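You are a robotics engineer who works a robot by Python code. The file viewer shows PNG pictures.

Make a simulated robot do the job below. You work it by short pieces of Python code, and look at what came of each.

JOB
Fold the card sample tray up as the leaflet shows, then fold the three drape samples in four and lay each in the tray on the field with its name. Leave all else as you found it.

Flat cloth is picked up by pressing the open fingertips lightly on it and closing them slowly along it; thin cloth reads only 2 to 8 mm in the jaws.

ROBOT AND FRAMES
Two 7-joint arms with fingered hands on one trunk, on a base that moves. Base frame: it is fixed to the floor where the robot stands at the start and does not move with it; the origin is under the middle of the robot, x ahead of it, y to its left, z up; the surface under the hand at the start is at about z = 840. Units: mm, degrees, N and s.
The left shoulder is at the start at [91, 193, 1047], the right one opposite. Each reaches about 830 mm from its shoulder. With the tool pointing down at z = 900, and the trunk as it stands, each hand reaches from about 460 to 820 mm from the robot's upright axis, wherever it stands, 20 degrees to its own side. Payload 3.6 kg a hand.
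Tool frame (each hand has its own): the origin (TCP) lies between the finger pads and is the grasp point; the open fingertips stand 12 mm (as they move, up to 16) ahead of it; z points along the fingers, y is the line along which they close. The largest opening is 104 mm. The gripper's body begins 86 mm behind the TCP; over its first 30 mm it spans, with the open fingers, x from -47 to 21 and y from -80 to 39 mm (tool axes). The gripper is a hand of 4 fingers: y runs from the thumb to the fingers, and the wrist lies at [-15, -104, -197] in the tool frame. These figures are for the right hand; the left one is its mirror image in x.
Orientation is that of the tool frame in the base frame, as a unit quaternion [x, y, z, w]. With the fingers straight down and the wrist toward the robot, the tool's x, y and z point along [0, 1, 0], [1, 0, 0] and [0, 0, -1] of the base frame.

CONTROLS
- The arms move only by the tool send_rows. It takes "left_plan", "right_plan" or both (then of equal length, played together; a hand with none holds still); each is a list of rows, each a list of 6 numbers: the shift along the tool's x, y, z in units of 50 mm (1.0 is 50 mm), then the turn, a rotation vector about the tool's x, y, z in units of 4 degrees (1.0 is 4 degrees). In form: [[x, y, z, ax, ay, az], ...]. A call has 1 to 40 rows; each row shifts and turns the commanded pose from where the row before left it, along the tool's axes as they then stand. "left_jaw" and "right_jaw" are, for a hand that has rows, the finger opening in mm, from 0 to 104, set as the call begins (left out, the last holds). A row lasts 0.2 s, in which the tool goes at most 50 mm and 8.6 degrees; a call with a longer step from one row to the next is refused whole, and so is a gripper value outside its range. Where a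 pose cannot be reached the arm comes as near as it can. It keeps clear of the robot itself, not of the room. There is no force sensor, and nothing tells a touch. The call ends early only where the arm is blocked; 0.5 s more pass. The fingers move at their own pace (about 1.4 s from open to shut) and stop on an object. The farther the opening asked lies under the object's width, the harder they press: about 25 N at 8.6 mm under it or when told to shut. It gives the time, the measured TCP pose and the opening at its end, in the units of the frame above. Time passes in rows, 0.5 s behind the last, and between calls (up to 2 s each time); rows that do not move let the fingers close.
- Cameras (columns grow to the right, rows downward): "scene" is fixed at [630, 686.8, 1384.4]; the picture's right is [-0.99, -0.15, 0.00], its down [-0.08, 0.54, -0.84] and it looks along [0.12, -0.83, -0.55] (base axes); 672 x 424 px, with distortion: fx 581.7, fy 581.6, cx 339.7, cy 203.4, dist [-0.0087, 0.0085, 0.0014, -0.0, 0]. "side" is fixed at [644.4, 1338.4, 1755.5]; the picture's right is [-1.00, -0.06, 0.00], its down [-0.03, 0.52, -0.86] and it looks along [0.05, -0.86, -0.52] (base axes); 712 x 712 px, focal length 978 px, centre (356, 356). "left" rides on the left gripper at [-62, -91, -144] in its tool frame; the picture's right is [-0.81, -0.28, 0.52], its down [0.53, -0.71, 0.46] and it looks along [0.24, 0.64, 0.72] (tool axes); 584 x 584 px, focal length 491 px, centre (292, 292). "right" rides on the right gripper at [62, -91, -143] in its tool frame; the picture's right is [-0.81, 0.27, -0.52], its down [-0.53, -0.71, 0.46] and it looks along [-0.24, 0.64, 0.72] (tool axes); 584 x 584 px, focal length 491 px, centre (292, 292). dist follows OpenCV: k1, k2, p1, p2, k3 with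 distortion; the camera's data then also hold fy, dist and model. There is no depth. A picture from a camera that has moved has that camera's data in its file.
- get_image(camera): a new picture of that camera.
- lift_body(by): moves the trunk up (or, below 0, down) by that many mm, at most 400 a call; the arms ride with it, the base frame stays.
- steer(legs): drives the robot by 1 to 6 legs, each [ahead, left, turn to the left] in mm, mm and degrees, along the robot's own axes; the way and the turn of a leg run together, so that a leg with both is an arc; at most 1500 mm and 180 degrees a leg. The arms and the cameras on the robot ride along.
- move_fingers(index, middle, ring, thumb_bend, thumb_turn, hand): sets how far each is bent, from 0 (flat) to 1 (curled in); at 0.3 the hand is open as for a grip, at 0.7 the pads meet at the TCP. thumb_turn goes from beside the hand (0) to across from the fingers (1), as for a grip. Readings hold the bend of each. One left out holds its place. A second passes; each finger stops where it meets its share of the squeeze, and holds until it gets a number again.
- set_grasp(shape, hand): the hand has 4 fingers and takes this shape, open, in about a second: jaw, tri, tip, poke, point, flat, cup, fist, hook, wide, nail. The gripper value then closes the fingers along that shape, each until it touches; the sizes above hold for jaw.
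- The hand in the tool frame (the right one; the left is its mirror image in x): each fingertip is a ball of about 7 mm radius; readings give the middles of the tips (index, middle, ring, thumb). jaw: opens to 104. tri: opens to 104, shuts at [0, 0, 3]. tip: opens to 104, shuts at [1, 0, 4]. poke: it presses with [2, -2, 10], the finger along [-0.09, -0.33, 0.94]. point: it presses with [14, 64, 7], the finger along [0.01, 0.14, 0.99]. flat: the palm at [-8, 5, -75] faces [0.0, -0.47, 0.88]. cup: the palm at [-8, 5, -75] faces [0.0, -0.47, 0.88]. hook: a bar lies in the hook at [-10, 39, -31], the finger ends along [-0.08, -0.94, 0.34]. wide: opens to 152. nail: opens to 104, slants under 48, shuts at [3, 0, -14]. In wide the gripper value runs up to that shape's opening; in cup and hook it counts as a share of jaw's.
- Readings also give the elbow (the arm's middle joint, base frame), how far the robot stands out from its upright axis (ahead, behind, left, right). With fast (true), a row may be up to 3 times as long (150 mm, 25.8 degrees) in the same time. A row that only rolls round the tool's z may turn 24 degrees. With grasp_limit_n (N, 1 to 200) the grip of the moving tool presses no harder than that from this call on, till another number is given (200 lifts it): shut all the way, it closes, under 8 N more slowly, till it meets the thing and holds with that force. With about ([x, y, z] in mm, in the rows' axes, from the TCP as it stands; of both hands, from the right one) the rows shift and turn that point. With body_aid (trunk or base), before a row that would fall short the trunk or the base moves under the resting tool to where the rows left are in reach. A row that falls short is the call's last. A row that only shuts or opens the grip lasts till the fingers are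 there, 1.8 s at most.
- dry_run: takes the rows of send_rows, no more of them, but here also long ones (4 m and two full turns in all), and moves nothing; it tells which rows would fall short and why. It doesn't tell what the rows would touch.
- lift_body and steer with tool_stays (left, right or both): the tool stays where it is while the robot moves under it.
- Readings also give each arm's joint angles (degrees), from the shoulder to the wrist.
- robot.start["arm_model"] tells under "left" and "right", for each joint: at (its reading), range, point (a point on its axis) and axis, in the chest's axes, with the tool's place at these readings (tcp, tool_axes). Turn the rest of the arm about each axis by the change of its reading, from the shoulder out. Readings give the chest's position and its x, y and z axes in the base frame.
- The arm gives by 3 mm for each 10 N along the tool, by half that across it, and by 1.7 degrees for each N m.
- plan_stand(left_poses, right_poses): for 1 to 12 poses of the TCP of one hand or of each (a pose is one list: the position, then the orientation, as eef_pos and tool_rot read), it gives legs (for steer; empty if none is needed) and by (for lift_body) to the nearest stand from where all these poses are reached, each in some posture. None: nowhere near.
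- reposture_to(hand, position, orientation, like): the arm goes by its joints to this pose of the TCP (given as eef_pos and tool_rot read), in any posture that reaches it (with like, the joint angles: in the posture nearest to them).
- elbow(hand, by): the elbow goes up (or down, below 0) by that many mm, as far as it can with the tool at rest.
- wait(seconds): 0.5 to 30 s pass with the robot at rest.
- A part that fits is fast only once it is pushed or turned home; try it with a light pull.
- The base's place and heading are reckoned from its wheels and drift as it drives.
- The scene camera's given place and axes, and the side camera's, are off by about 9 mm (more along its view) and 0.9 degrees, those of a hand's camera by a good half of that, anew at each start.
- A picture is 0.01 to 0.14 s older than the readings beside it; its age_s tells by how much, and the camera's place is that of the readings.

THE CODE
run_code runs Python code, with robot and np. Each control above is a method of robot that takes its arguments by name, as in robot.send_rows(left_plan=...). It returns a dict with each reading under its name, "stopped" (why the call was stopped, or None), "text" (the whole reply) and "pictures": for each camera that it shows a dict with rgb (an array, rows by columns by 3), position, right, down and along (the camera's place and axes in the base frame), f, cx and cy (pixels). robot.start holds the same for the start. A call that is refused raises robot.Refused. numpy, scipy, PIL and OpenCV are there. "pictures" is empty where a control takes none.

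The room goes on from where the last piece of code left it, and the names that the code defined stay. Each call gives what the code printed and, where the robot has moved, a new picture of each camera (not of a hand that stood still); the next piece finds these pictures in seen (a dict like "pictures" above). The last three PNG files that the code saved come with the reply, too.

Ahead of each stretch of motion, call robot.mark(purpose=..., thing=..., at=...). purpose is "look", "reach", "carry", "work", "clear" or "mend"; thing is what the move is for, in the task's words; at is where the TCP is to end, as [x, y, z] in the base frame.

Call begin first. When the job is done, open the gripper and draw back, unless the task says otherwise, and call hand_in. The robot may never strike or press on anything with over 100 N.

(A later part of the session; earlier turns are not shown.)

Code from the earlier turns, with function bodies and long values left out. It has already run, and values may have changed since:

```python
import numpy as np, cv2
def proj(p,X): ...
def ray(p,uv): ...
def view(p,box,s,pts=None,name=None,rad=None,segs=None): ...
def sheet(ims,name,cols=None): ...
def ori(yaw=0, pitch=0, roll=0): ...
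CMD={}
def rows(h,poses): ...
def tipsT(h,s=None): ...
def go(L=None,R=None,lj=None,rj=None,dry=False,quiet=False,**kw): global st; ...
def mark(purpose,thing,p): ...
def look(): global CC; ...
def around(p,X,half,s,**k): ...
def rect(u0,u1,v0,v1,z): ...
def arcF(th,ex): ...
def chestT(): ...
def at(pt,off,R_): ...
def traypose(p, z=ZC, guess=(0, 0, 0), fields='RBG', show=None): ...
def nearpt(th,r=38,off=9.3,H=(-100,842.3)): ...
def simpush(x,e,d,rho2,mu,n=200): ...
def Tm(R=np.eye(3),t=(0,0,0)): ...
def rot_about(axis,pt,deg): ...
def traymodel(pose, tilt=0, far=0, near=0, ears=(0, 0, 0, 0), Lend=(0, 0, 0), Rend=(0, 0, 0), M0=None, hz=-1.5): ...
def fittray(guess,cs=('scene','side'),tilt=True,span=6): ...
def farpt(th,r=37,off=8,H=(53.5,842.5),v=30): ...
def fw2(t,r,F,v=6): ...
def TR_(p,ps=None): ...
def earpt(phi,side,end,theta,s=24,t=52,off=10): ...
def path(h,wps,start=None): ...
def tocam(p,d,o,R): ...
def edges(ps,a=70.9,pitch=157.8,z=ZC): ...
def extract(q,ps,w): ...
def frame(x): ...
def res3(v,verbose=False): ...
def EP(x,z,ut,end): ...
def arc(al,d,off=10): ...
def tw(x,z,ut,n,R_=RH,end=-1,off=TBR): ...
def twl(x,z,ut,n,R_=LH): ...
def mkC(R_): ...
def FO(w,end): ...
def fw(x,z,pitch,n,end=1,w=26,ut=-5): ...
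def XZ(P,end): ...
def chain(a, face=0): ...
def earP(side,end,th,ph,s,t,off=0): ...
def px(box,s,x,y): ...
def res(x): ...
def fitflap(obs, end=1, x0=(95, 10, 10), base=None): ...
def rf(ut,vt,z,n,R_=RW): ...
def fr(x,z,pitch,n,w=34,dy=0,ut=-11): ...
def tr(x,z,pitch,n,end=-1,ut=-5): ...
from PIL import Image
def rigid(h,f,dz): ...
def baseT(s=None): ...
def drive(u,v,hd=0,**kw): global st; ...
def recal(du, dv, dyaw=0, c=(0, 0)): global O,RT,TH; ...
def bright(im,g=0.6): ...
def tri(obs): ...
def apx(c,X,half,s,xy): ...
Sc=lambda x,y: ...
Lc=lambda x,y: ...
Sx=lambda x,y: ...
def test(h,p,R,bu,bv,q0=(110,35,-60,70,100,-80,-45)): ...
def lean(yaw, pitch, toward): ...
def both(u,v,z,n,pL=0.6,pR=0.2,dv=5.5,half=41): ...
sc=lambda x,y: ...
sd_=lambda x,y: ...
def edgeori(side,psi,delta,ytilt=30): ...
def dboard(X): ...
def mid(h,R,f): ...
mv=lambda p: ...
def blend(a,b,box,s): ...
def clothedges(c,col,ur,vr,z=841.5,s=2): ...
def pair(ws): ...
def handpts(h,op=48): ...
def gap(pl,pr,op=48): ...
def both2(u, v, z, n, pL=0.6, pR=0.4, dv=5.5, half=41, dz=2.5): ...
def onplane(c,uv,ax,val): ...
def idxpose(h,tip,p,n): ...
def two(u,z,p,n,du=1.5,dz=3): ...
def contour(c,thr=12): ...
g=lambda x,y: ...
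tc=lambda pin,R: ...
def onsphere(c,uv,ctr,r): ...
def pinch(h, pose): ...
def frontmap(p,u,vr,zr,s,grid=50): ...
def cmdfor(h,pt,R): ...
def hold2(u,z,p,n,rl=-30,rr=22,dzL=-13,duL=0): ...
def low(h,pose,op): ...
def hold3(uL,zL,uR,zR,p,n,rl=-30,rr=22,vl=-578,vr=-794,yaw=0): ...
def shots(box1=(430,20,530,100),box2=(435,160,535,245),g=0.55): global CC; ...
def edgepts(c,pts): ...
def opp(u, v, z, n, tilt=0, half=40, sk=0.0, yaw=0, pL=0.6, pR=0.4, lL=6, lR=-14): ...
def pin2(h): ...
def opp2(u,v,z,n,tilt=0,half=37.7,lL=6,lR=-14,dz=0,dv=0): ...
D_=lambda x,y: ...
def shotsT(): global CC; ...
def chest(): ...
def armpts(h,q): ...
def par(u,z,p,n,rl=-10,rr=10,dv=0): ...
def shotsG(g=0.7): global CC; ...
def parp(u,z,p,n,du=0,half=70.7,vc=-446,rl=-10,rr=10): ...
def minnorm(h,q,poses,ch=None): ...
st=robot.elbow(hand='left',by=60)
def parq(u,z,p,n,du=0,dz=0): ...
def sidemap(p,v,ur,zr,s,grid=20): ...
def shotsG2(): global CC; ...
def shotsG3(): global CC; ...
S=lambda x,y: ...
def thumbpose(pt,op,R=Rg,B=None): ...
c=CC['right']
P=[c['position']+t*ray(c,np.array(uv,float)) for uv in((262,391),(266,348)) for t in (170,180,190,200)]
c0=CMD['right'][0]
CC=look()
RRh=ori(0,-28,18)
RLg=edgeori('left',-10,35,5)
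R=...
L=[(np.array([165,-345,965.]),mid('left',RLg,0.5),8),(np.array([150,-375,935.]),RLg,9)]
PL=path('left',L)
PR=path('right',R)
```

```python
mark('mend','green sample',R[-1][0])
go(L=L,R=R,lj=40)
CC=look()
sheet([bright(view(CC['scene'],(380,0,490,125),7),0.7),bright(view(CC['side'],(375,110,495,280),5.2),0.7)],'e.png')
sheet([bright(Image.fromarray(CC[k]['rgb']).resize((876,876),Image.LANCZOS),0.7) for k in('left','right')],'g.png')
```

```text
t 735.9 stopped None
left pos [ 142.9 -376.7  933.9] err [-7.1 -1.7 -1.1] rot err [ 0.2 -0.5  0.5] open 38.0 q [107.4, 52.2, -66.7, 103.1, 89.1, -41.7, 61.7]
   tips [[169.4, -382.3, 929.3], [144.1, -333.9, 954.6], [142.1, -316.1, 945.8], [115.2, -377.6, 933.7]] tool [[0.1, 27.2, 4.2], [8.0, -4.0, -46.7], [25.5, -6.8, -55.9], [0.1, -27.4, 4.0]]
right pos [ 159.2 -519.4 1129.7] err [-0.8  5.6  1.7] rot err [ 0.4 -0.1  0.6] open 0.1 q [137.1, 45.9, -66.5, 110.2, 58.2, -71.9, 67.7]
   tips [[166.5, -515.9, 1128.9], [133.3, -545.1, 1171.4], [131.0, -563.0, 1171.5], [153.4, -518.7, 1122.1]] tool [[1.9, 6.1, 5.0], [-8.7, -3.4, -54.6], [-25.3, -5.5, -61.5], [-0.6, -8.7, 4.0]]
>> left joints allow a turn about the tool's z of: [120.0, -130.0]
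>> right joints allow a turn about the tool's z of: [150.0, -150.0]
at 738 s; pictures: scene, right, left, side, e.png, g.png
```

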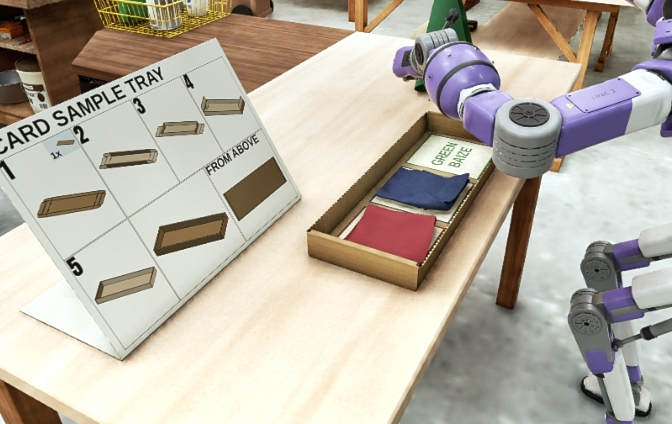

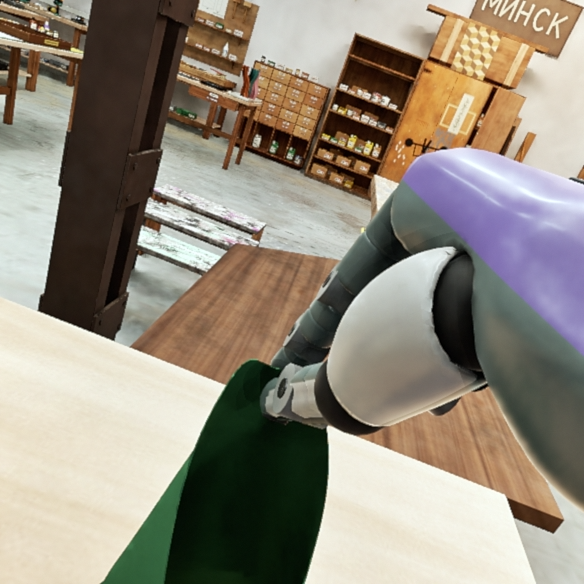

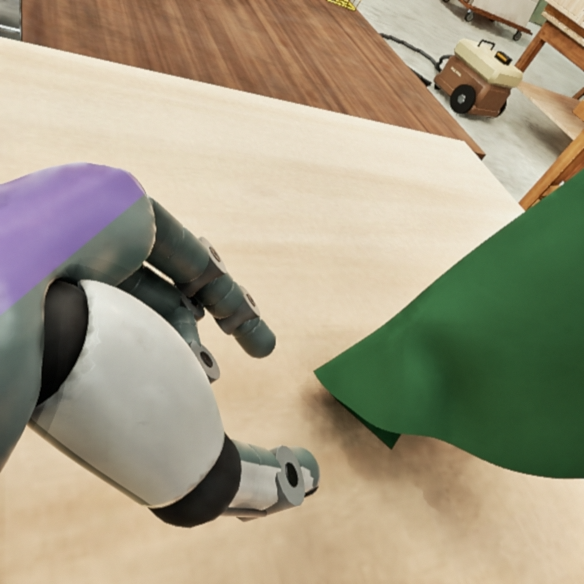

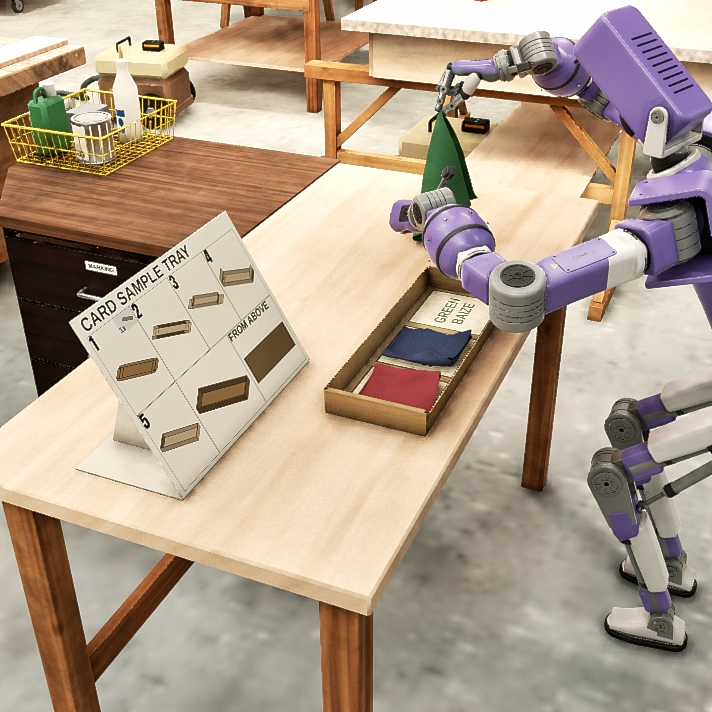

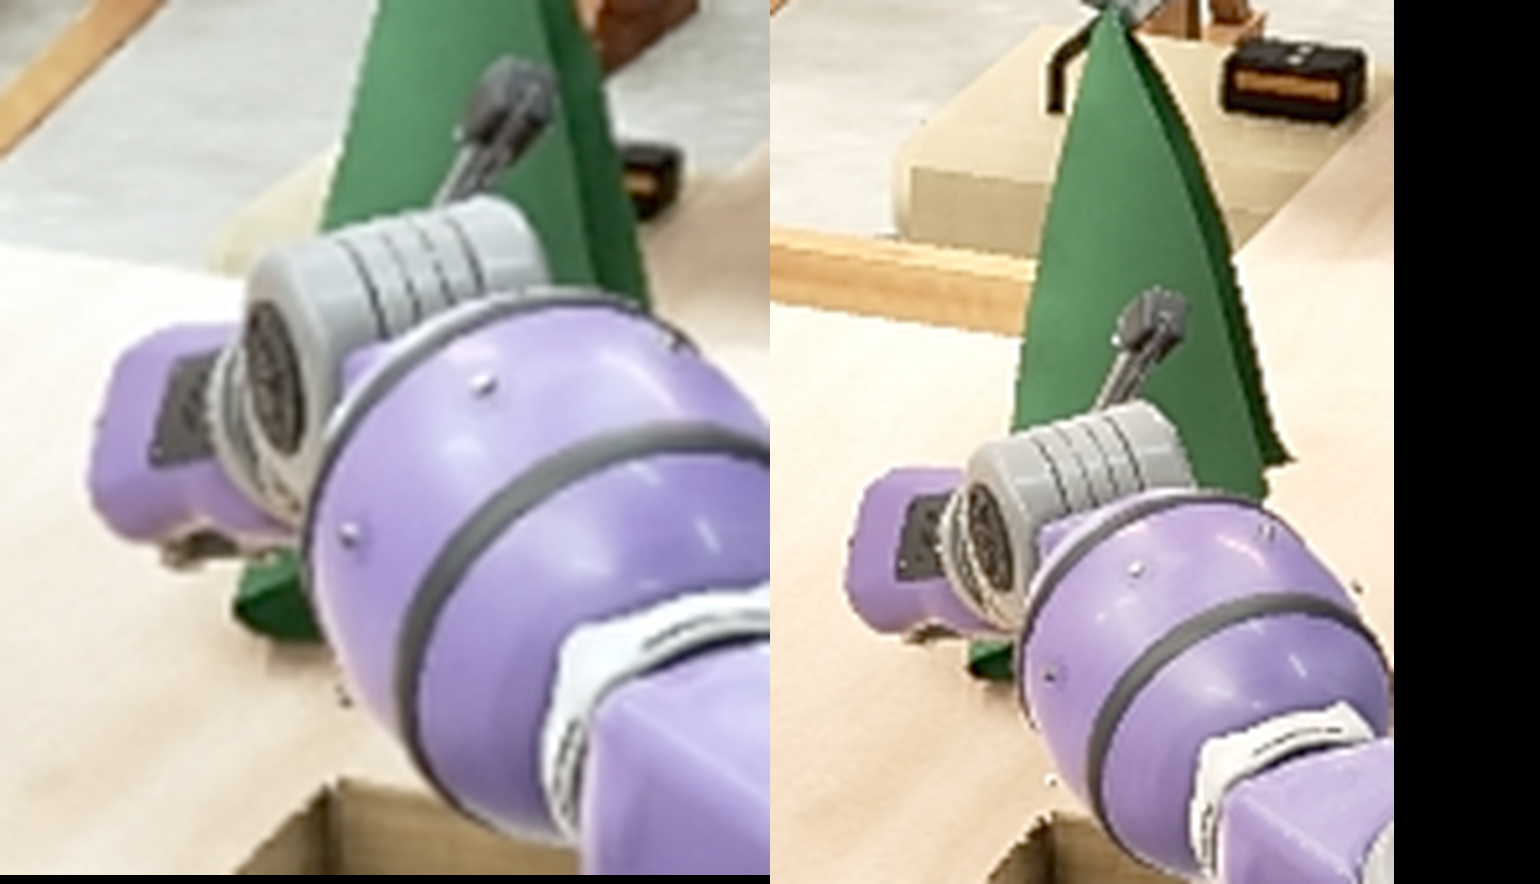

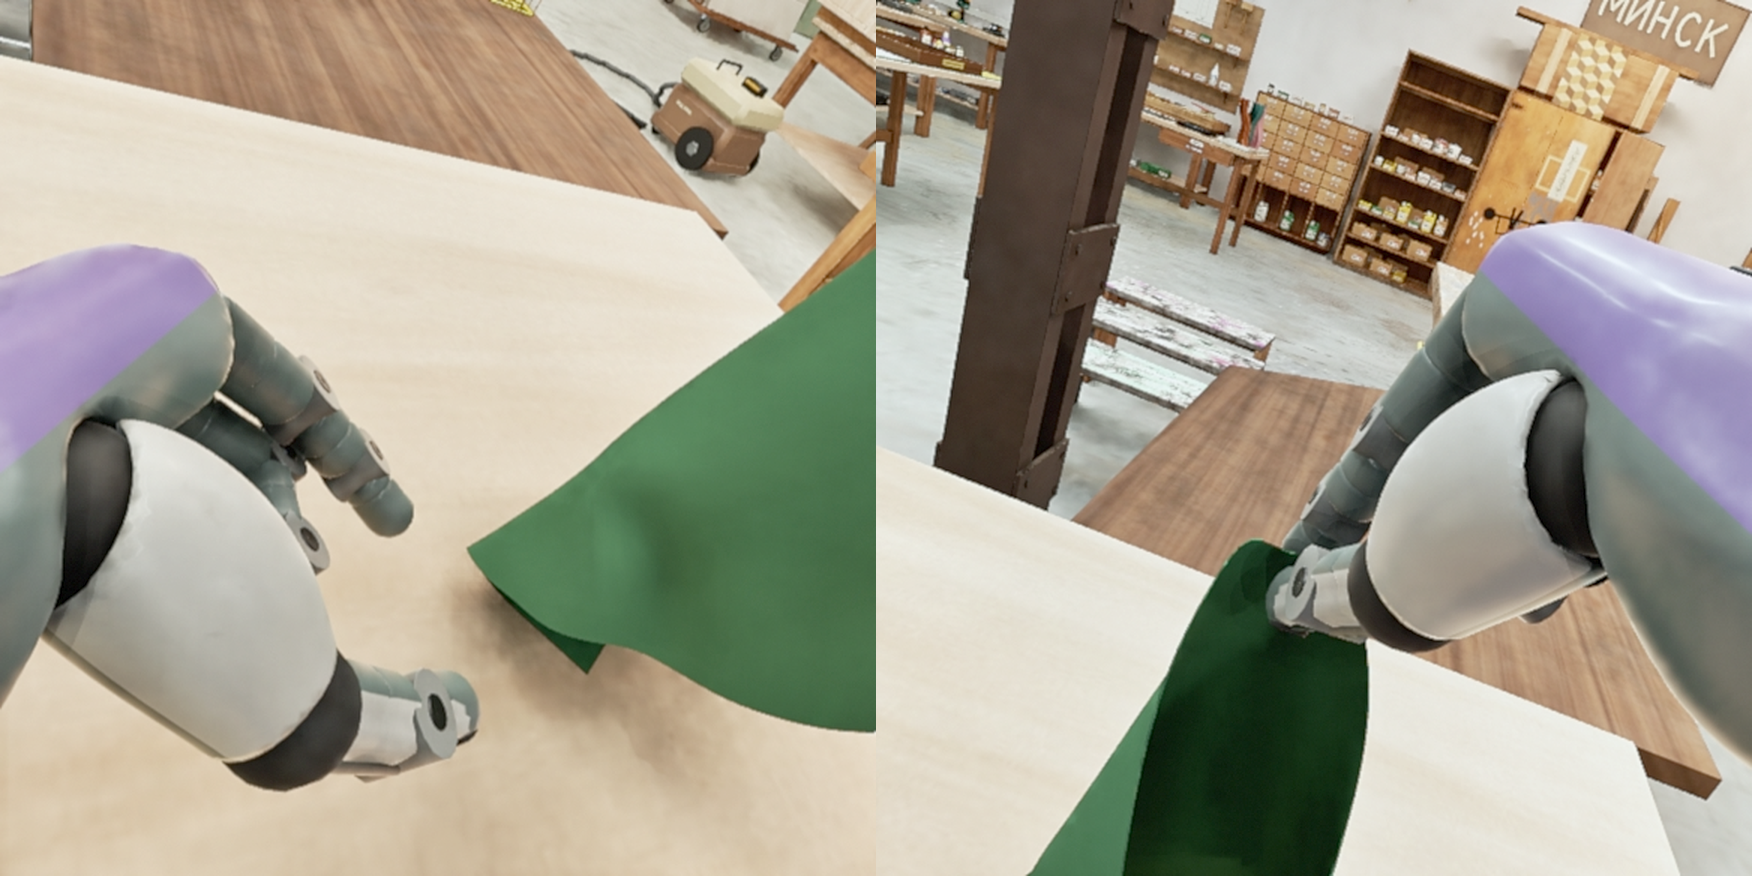

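```python
look()
print(CC.keys())
from PIL import Image
for k in ['scene','side','left']:
    Image.fromarray(CC[k]['rgb']).save(f'now_{k}.png')
```

```text
dict_keys(['scene', 'side', 'left', 'right'])
at 738 s; pictures: now_scene.png, now_side.png, now_left.png
```

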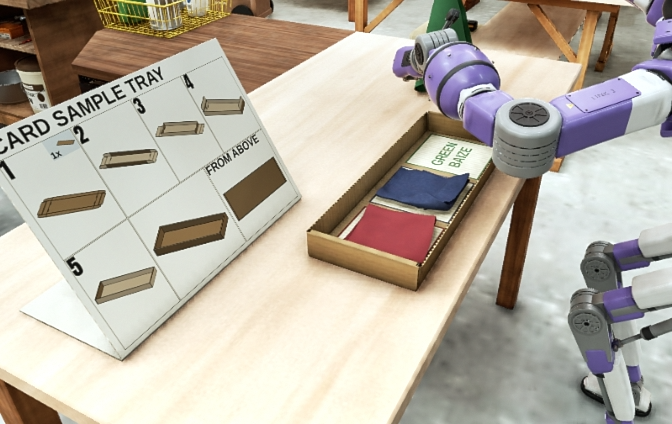

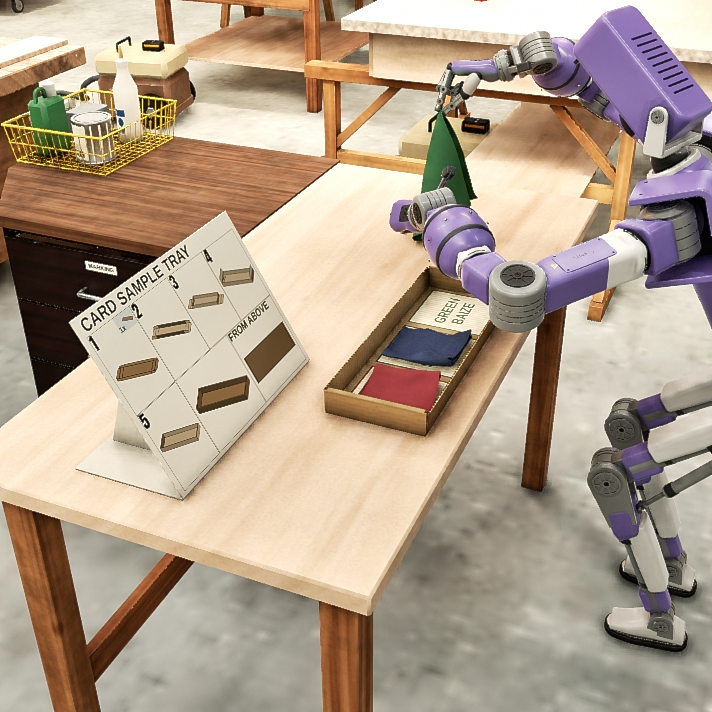

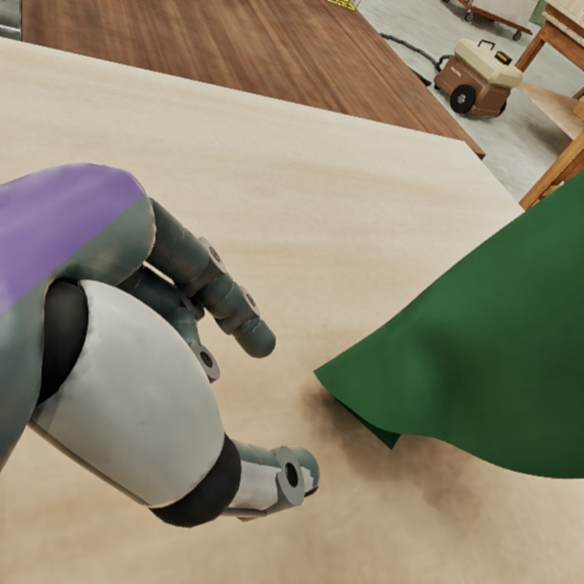

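```python
Image.fromarray(CC['right']['rgb']).save('now_right.png')
view(CC['side'],(380,60,520,270),5,name='side_z.png')
print(CMD['left'][0],CMD['right'][0])
for h in ('left','right'):
    p=CC[h]; print(h,p['position'].round(1),p['along'].round(2),p['right'].round(2),p['down'].round(2))
print(baseT())
print(CMD['left'][1].round(2))
```

```text
[ 150. -375.  935.] [ 160. -525. 1128.]
left [  72.1 -296.9 1075.3] [ 0.56 -0.5  -0.67] [-0.32 -0.87  0.38] [-0.76  0.   -0.64]
right [   1.6 -509.  1224.8] [ 0.93  0.01 -0.37] [ 0.14 -0.93  0.33] [-0.35 -0.36 -0.87]
(array([-449.13682409, -433.56214172]), np.float64(-0.23580722359181294))
[[-0.02  0.99 -0.13]
 [ 0.58 -0.09 -0.81]
 [-0.82 -0.09 -0.57]]
at 738 s; pictures: now_right.png, side_z.png
```

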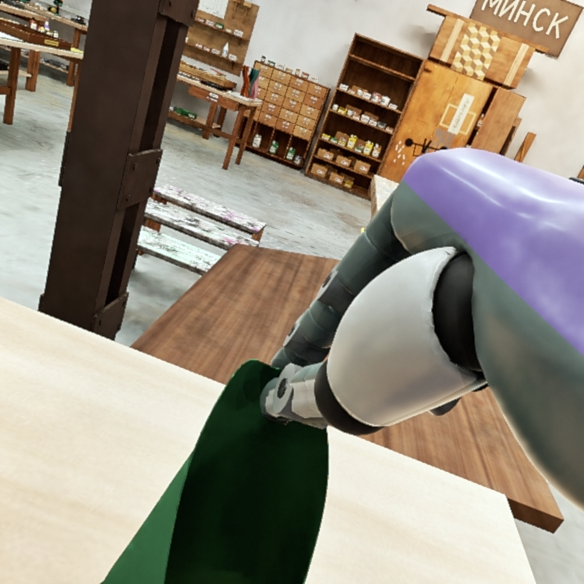

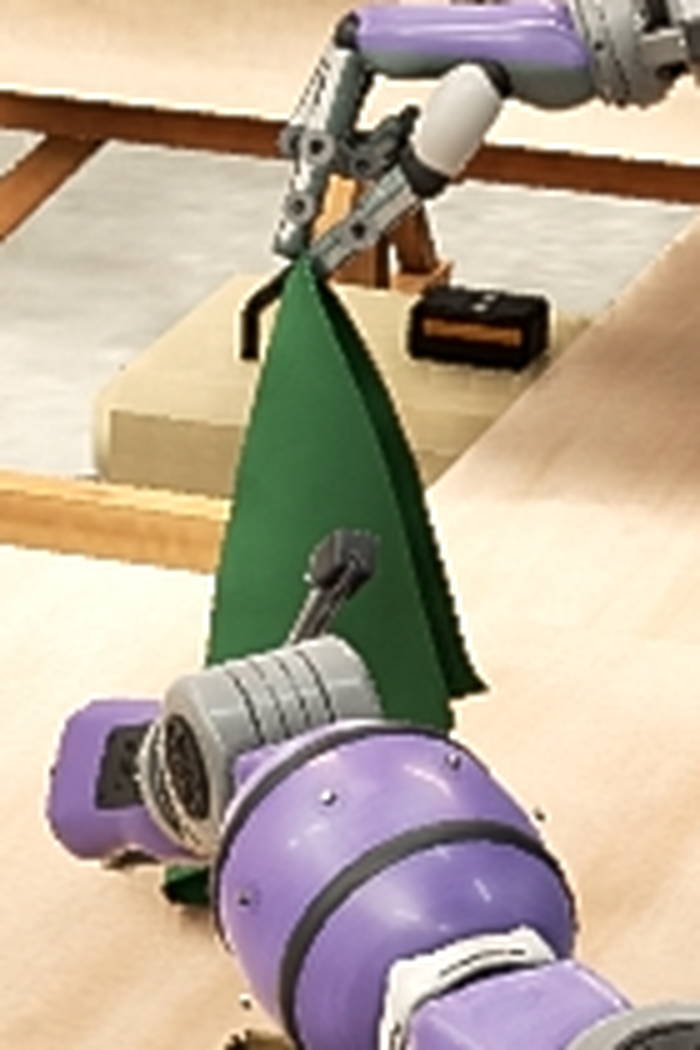

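```python
A=np.array([160,-517,1125.])
for nm,uv in (('B',(470,206)),('D',(477.4,197.6))):
    for r in (225,235,245):
        try: print(nm,r,onsphere('side',uv,A,r))
        except Exception as e: print(e)
view(CC['right'],(60,330,400,584),3,name='r_z.png')
view(CC['scene'],(400,0,500,100),8,name='s_z.png')
```

```text
B 225 [  92. -544.  912.]
B 235 [  98. -565.  903.]
B 245 [ 103. -583.  896.]
D 225 [  86. -576.  921.]
D 235 [  90. -593.  914.]
D 245 [  95. -609.  907.]
at 738 s; pictures: r_z.png, s_z.png
```

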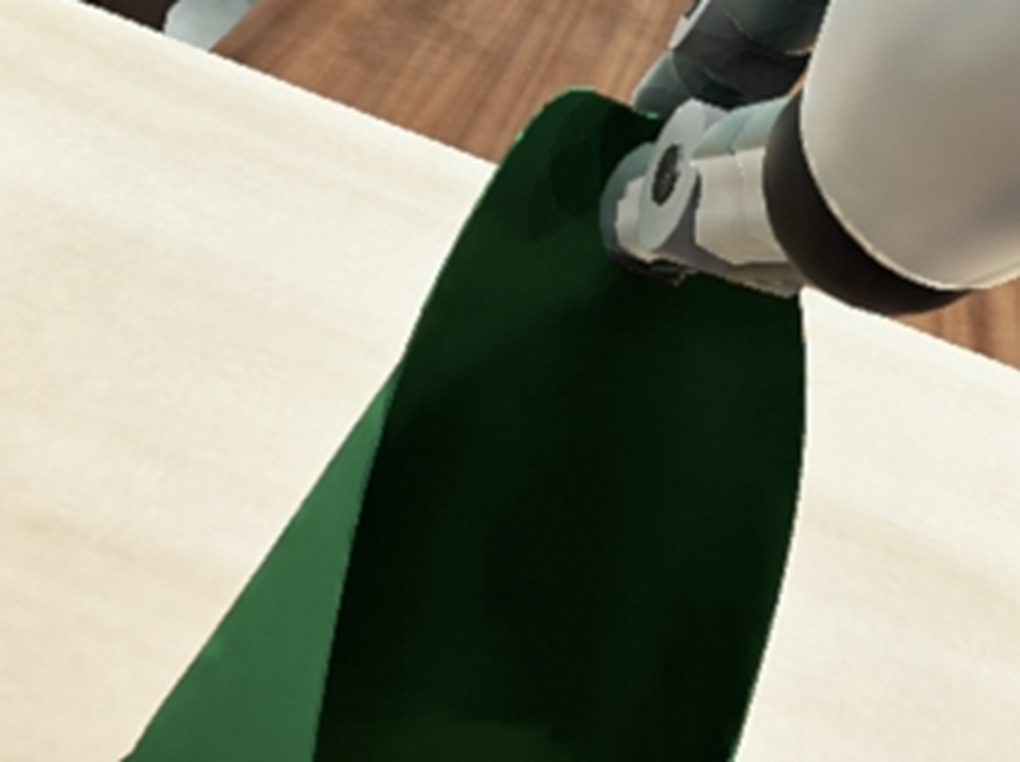

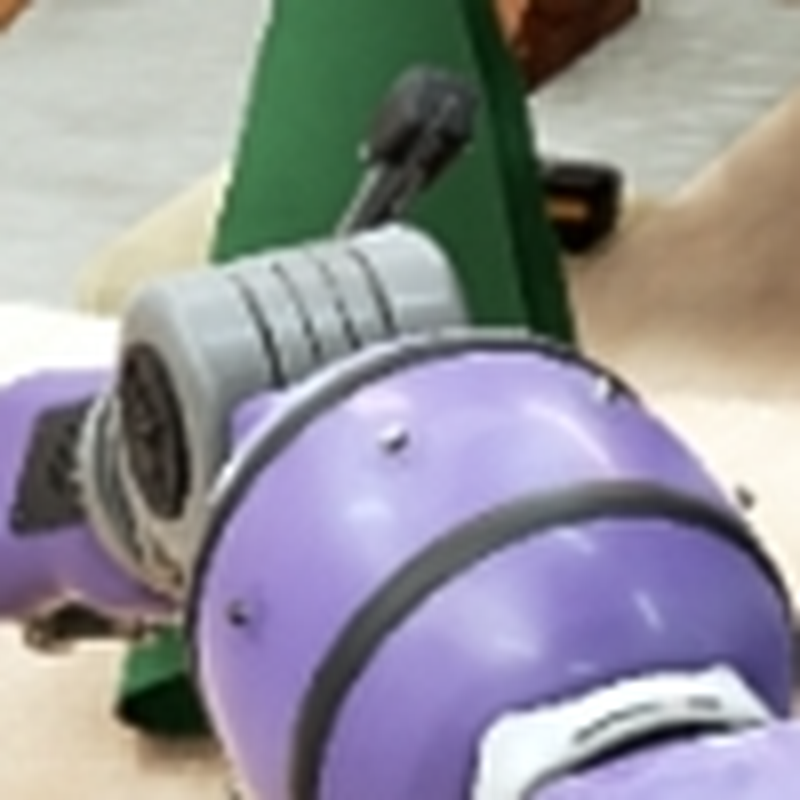

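```python
def curvetri(c1,pts1,c2,pts2):
    from scipy.interpolate import interp1d
    P2=np.array(pts2,float); s=np.arange(len(P2)); f=interp1d(s,P2,axis=0,fill_value='extrapolate')
    out=[]
    for uv in pts1:
        best=None
        for t in np.arange(-0.5,len(P2)+1.0,0.02):
            X,e=tri([(c1,uv),(c2,f(t))])
            p1,p2=(CC[c1] if isinstance(c1,str) else c1),(CC[c2] if isinstance(c2,str) else c2)
            err=np.linalg.norm(proj(p1,X[None])[0]-uv)+np.linalg.norm(proj(p2,X[None])[0]-f(t))
            if best is None or err<best[0]: best=(err,X,t)
        out.append(best[1]); print(uv,best[1],round(best[0],1),round(best[2],2),round(np.linalg.norm(best[1]-A)))
    return out
eR=[(225,380),(205,420),(193.3,453.3),(183.3,486.7),(173.3,530),(166,580)]
eS=[(445,118),(452,134),(457,150),(461,168),(465,184),(470,203)]
o=curvetri('side',eS,'right',eR)
dR=[(327,430),(328,465),(323,510),(314,550),(305,582)]
dS=[(448,118),(456,134),(462,150),(467,168),(473,184),(477,197)]
o=curvetri('side',dS,'right',dR)
```

```text
(445, 118) [ 142.6 -495.9 1118.1] 0.2 0.6 28
(452, 134) [ 126.5 -497.7 1085.5] 0.1 3.46 55
(457, 150) [ 116.  -504.7 1049.9] 0.2 5.56 88
(461, 168) [ 110.8 -510.7 1011.2] 16.6 6.98 124
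(465, 184) [ 111.9 -511.8  981.9] 64.3 6.98 151
(470, 203) [ 112.6 -512.7  947.1] 116.5 6.98 184
(448, 118) [ 151.7 -543.5 1103.4] 0.2 1.04 35
(456, 134) [ 134.2 -550.  1068.5] 0.1 3.78 70
(462, 150) [ 124.  -554.1 1035.8] 16.7 5.98 103
(467, 168) [ 126.1 -560.2 1003.5] 72.6 5.98 133
(473, 184) [ 125.  -564.5  976.2] 123.7 5.98 160
(477, 197) [ 125.3 -567.8  953.4] 159.4 5.98 182
at 738 s; pictures: none, as the robot has not moved
```

```python
qR=st['right_joint angles']; qL=st['left_joint angles']
def evalp(h,wps):
    P=path(h,wps); q=minnorm(h,st[h+'_joint angles'],P)
    print(h,'q end',q[-1].round(0),'min/max q6',round(min(x[5] for x in q)),round(max(x[5] for x in q)),'elbow',armpts(h,q[-1])[0][3],'min elbow z',min(armpts(h,x)[0][3][2] for x in q))
for yaw in (-45,-60,-75):
    for pit in (-28,-10):
        print(yaw,pit); evalp('right',[((120,-540,1170),ori(yaw,pit,18),12)])
for psi in (40,55,70):
    R_=edgeori('left',psi,30,5); print(psi,R_.round(2).T.tolist())
    evalp('left',[((30,-440,975),R_,12)])
```

```text
-45 -28
right q end [ 152.   27.  -75.  106.   48. -121.  100.] min/max q6 -121 -76 elbow [ -98. -736. 1182.] min elbow z 1110.0
-45 -10
right q end [ 153.   27.  -71.   94.   63. -118.  100.] min/max q6 -118 -76 elbow [-102. -738. 1188.] min elbow z 1111.0
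-60 -28
right q end [ 153.   18.  -79.   96.   46. -131.  106.] min/max q6 -131 -77 elbow [ -88. -693. 1192.] min elbow z 1111.0
-60 -10
right q end [ 153.   20.  -73.   87.   60. -128.  110.] min/max q6 -128 -78 elbow [ -93. -703. 1195.] min elbow z 1112.0
-75 -28
right q end [ 153.   11.  -82.   83.   44. -139.  110.] min/max q6 -139 -79 elbow [ -82. -651. 1195.] min elbow z 1113.0
-75 -10
right q end [ 153.   13.  -75.   78.   57. -136.  117.] min/max q6 -136 -79 elbow [ -86. -667. 1198.] min elbow z 1113.0
40 [[-0.41, 0.3, -0.86], [0.71, 0.7, -0.09], [0.58, -0.65, -0.5]]
left q end [ 111.   27.  -72.  144.   24. -115.  157.] min/max q6 -115 -41 elbow [ -72. -121.  982.] min elbow z 982.0
55 [[-0.47, 0.19, -0.86], [0.5, 0.86, -0.09], [0.73, -0.47, -0.5]]
left q end [ 112.   15.  -74.  138.   20. -134.  166.] min/max q6 -134 -41 elbow [ -54. -185.  981.] min elbow z 980.0
70 [[-0.5, 0.06, -0.86], [0.26, 0.96, -0.09], [0.82, -0.27, -0.5]]
left q end [ 112.    5.  -76.  129.   17. -147.  172.] min/max q6 -147 -41 elbow [ -50. -238.  978.] min elbow z 978.0
at 738 s; pictures: none, as the robot has not moved
```

```python
rng={h:np.array(robot.start['arm_model'][h]['range']) for h in ('left','right')}
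def marg(h,qs): 
    Q=np.array(qs); return np.minimum(Q-rng[h][:,0],rng[h][:,1]-Q).min()
res=[]
for ua in (160,240,300):
  for va in (-520,-600,-680):
    s=''
    for yaw in (-45,-60,-75):
        best=None
        for pit,rol in ((-28,18),(0,18),(0,-20),(15,0),(-10,50)):
            P=path('right',[((ua,va,1160),ori(yaw,pit,rol),6)]); q=minnorm('right',qR,P); m=marg('right',q)
            if best is None or m>best[0]: best=(round(m),pit,rol,q[-1].round(0).astype(int).tolist())
        s+=f'\n   R {yaw}:{best}'
    for psi in (40,55,70):
        best=None
        for dl in (10,30,50):
            P=path('left',[((ua-60,va+45,960),edgeori('left',psi,dl,5),6)]); q=minnorm('left',qL,P); m=marg('left',q)
            if best is None or m>best[0]: best=(round(m),dl,q[-1].round(0).astype(int).tolist(),armpts('left',q[-1])[0][3].tolist())
        s+=f'\n   L {psi}:{best}'
    print(ua,va,s)
```

```text
160 -520 
   R -45:(19, -10, 50, [138, 38, -64, 112, 47, -96, 119])
   R -60:(3, -10, 50, [140, 29, -67, 108, 41, -112, 128])
   R -75:(-10, -10, 50, [142, 20, -70, 101, 36, -125, 135])
   L 40:(13, 30, [110, 23, -74, 128, 19, -102, 153], [-66.0, -139.0, 977.0])
   L 55:(3, 10, [93, 13, -74, 124, -20, -112, 157], [-90.0, -195.0, 886.0])
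   L 70:(-12, 10, [97, 3, -78, 114, -24, -127, 161], [-78.0, -248.0, 902.0])
160 -600 
   R -45:(26, -10, 50, [136, 51, -61, 113, 52, -89, 111])
   R -60:(9, -10, 50, [139, 43, -64, 113, 43, -106, 123])
   R -75:(-5, -10, 50, [140, 34, -68, 108, 37, -120, 130])
   L 40:(18, 10, [92, 8, -73, 119, -16, -96, 154], [-90.0, -219.0, 882.0])
   L 55:(2, 10, [96, -1, -78, 110, -21, -113, 160], [-82.0, -272.0, 898.0])
   L 70:(-10, 50, [127, -10, -80, 86, 45, -125, 168], [-55.0, -322.0, 1060.0])
160 -680 
   R -45:(31, -10, 50, [134, 62, -59, 111, 57, -81, 102])
   R -60:(18, -10, 50, [137, 55, -62, 113, 47, -97, 115])
   R -75:(2, -10, 50, [139, 47, -66, 111, 39, -113, 124])
   L 40:(15, 10, [95, -5, -76, 104, -18, -96, 157], [-87.0, -294.0, 896.0])
   L 55:(5, 10, [98, -15, -80, 93, -21, -110, 163], [-93.0, -345.0, 915.0])
   L 70:(-4, 50, [129, -27, -81, 62, 43, -118, 164], [-91.0, -402.0, 1069.0])
240 -520 
   R -45:(29, -10, 50, [136, 32, -65, 94, 43, -86, 111])
   R -60:(16, -10, 50, [138, 24, -69, 90, 35, -99, 121])
   R -75:(4, -10, 50, [140, 16, -72, 81, 29, -111, 128])
   L 40:(26, 30, [111, 23, -72, 112, 20, -88, 146], [-65.0, -141.0, 980.0])
   L 55:(15, 10, [94, 13, -68, 110, -17, -97, 157], [-85.0, -194.0, 895.0])
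   L 70:(3, 10, [98, 3, -72, 100, -21, -112, 162], [-74.0, -246.0, 910.0])
240 -600 
   R -45:(34, -10, 50, [134, 43, -63, 95, 47, -80, 104])
   R -60:(20, -10, 50, [137, 36, -66, 95, 38, -95, 116])
   R -75:(7, -10, 50, [139, 28, -70, 89, 31, -108, 124])
   L 40:(23, 30, [113, 9, -75, 100, 17, -90, 149], [-49.0, -217.0, 986.0])
   L 55:(12, 10, [97, -1, -72, 96, -19, -98, 160], [-77.0, -269.0, 907.0])
   L 70:(5, 10, [100, -11, -75, 83, -22, -110, 166], [-79.0, -322.0, 926.0])
240 -680 
   R -45:(34, -10, 50, [133, 52, -61, 93, 53, -74, 95])
   R -60:(27, -10, 50, [135, 47, -64, 95, 41, -88, 109])
   R -75:(13, -10, 50, [137, 39, -68, 92, 32, -102, 119])
   L 40:(18, 30, [115, -5, -77, 85, 16, -89, 150], [-52.0, -295.0, 996.0])
   L 55:(8, 10, [100, -15, -74, 78, -20, -95, 164], [-87.0, -345.0, 927.0])
   L 70:(-4, 30, [119, -27, -79, 55, 12, -107, 164], [-92.0, -403.0, 1020.0])
300 -520 
   R -45:(34, -10, 50, [136, 25, -66, 77, 41, -77, 104])
   R -60:(26, -10, 50, [138, 18, -69, 73, 32, -89, 115])
   R -75:(16, -10, 50, [140, 9, -72, 62, 26, -99, 123])
   L 40:(31, 50, [126, 15, -79, 85, 44, -84, 128], [-47.0, -186.0, 1055.0])
   L 55:(21, 30, [114, 12, -74, 93, 16, -93, 151], [-50.0, -200.0, 991.0])
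   L 70:(11, 50, [128, -1, -81, 68, 39, -104, 149], [-45.0, -271.0, 1064.0])
300 -600 
   R -45:(34, -10, 50, [135, 35, -64, 79, 46, -72, 97])
   R -60:(30, -10, 50, [137, 29, -67, 78, 35, -85, 110])
   R -75:(18, -10, 50, [139, 21, -71, 71, 27, -97, 119])
   L 40:(28, 30, [114, 7, -74, 86, 18, -79, 144], [-47.0, -229.0, 992.0])
   L 55:(19, 30, [116, -2, -76, 78, 14, -93, 153], [-48.0, -277.0, 1001.0])
   L 70:(10, 30, [118, -13, -77, 64, 12, -102, 160], [-60.0, -334.0, 1013.0])
300 -680 
   R -45:(34, -10, 50, [134, 43, -62, 76, 51, -67, 88])
   R -60:(34, -10, 50, [135, 39, -65, 78, 38, -80, 104])
   R -75:(23, -10, 50, [137, 31, -69, 74, 29, -92, 114])
   L 40:(15, 10, [99, -8, -66, 75, -15, -69, 155], [-78.0, -307.0, 920.0])
   L 55:(5, 10, [103, -18, -70, 63, -19, -83, 164], [-86.0, -358.0, 944.0])
   L 70:(-10, 10, [108, -33, -71, 37, -20, -88, 173], [-117.0, -428.0, 981.0])
at 738 s; pictures: none, as the robot has not moved
```

```python
RRt=ori(-68,-22,30); RLt=edgeori('left',50,30,5)
wR=[((175,-530,1160),mid('right',RRt,0.15),3),((300,-570,1168),RRt,12)]
wL=[((140,-372,960),mid('left',RLt,0.2),4),((150,-425,1010),RLt,11)]
evalp('right',wR); evalp('left',wL)
r=go(wL,wR,dry=True)
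PL=path('left',wL);PR=path('right',wR); print([round(gap(a,b,44)) for a,b in zip(PL,PR)])
```

```text
right q end [146.   8. -80.  50.  32. -98.  99.] min/max q6 -98 -75 elbow [ -66. -635. 1164.] min elbow z 1112.0
left q end [ 118.   26.  -71.  120.   26. -104.  152.] min/max q6 -104 -42 elbow [ -64. -125. 1017.] min elbow z 996.0
left rows 15 max step [8.2 4.4]
right rows 15 max step [14.7  4.5]
every row is in reach
left fingertips at the last pose, as now bent (base frame): [[636.0, -616.0, 1002.0], [584.0, -593.0, 1023.0], [571.0, -582.0, 1013.0], [590.0, -646.0, 1007.0]]
right fingertips at the last pose, as now bent (base frame): [[717.0, -816.0, 1168.0], [676.0, -793.0, 1208.0], [659.0, -792.0, 1205.0], [714.0, -804.0, 1163.0]]
[216, 219, 219, 206, 193, 181, 171, 162, 156, 148, 134, 123, 117, 116, 118]
at 738 s; pictures: scene, side
```

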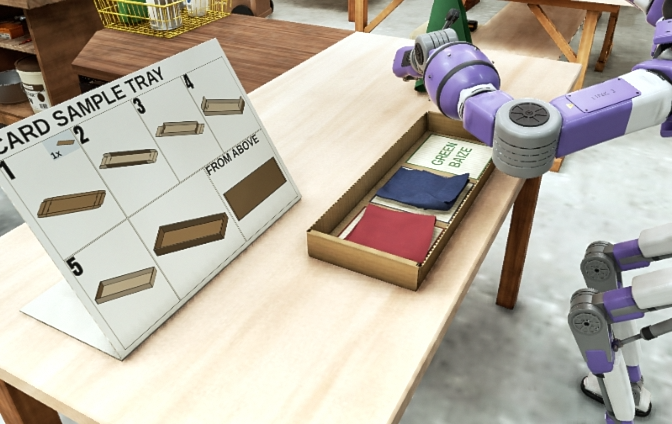

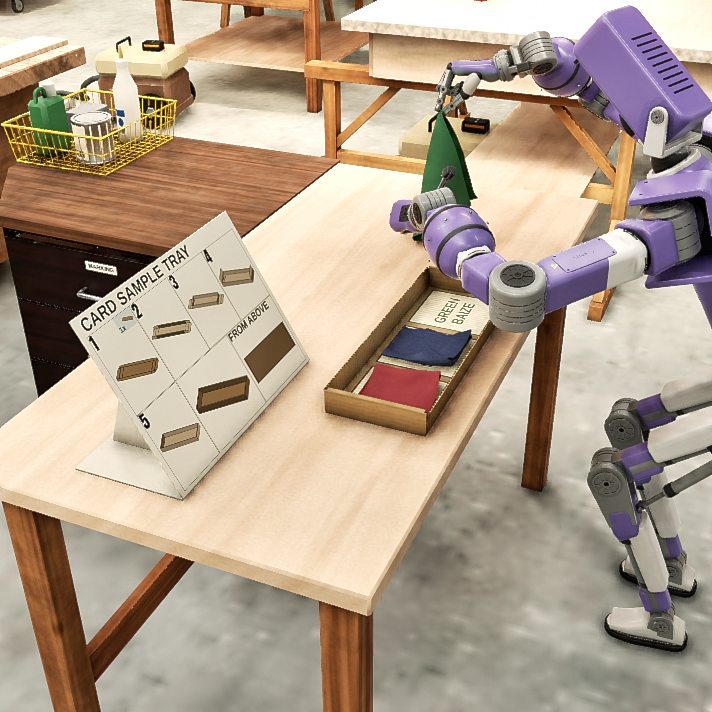

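```python
mark('mend','green sample: second corner',(150,-425,1010))
go(wL,wR,lj=40)
look()
view(CC['side'],(330,30,520,270),4,name='side_z.png')
```

```text
t 741.8 stopped None
left pos [ 143.1 -426.5 1007.2] err [-6.9 -1.5 -2.8] rot err [ 0.1 -0.7  0.1] open 38.1 q [115.6, 25.3, -69.4, 121.8, 23.6, -105.9, 151.7]
   tips [[161.6, -406.5, 1002.9], [105.1, -403.0, 1023.5], [89.4, -396.3, 1013.1], [130.0, -450.9, 1007.3]] tool [[0.1, 27.2, 4.2], [8.0, -4.0, -46.7], [25.5, -6.8, -55.9], [0.1, -27.4, 4.0]]
right pos [ 300.  -563.1 1170.1] err [-0.   6.9  2.1] rot err [ 0.5 -0.1  0.7] open 0.1 q [146.2, 7.0, -78.4, 50.1, 31.3, -97.8, 98.6]
   tips [[306.5, -567.9, 1169.2], [260.3, -559.2, 1208.6], [243.5, -565.0, 1205.6], [298.8, -556.4, 1163.4]] tool [[1.9, 6.1, 5.0], [-8.7, -3.4, -54.6], [-25.3, -5.5, -61.5], [-0.6, -8.7, 4.0]]
>> left joints allow a turn about the tool's z of: [360.0, -30.0]
>> right joints allow a turn about the tool's z of: [10.0, -130.0]
at 745 s; pictures: scene, right, left, side, side_z.png
```

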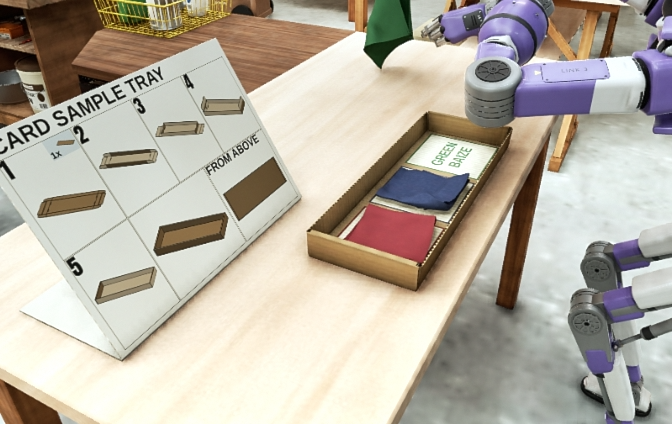

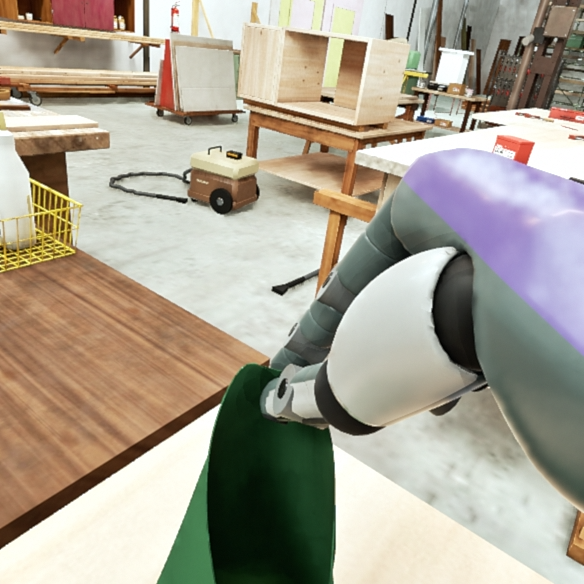

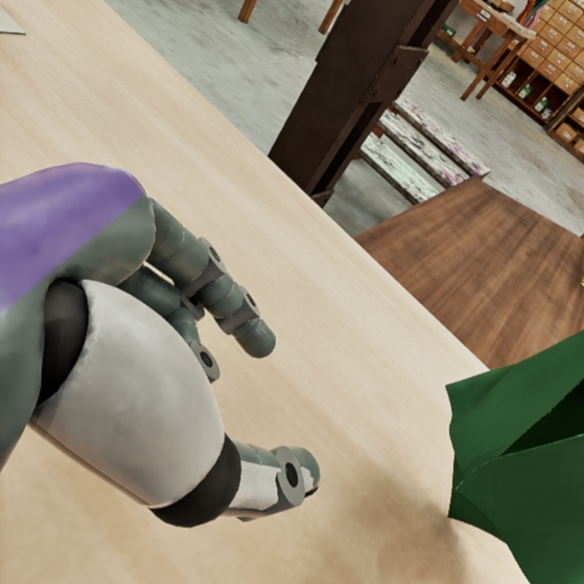

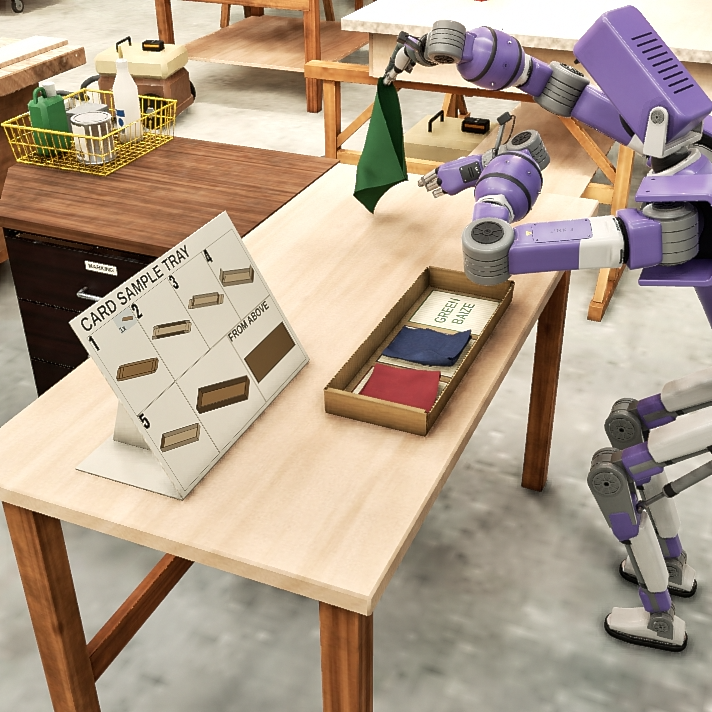

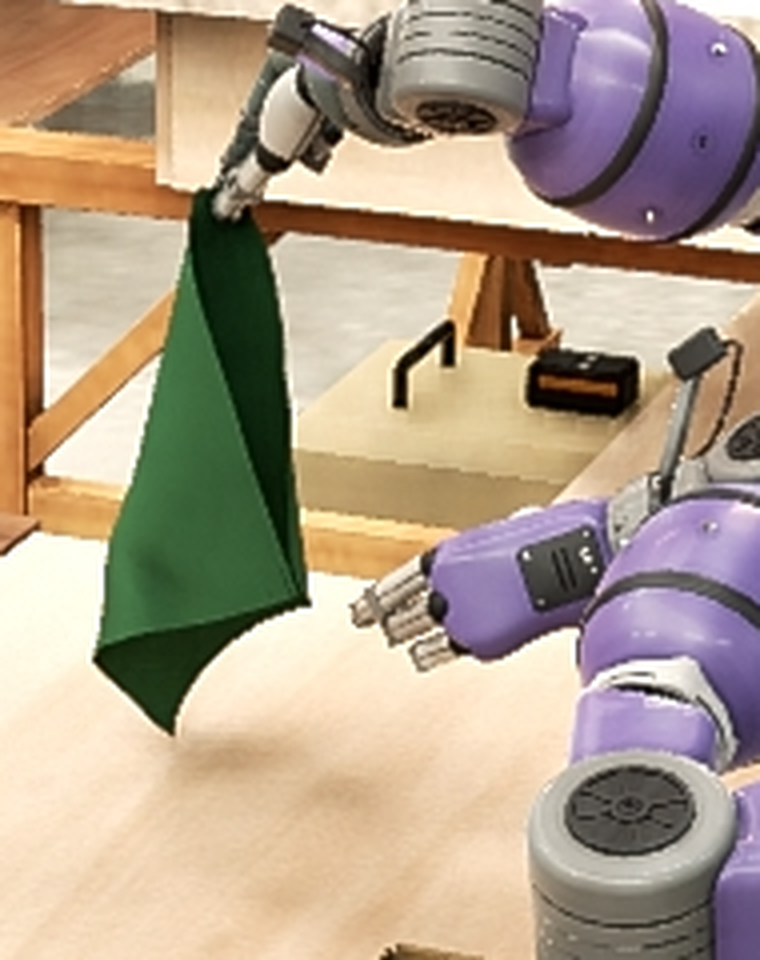

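```python
def br(im,g=0.6):
    a=np.asarray(im).astype(float)/255; return Image.fromarray((255*a**g).astype(np.uint8))
br(view(CC['left'],(420,310,584,584),3.6),0.6).save('l_z.png')
a=br(view(CC['side'],(345,130,420,220),10),0.7); b=br(view(CC['scene'],(355,0,430,75),10),0.7)
sheet([a,b],'s_z.png')
```

```text
at 745 s; pictures: l_z.png, s_z.png
```

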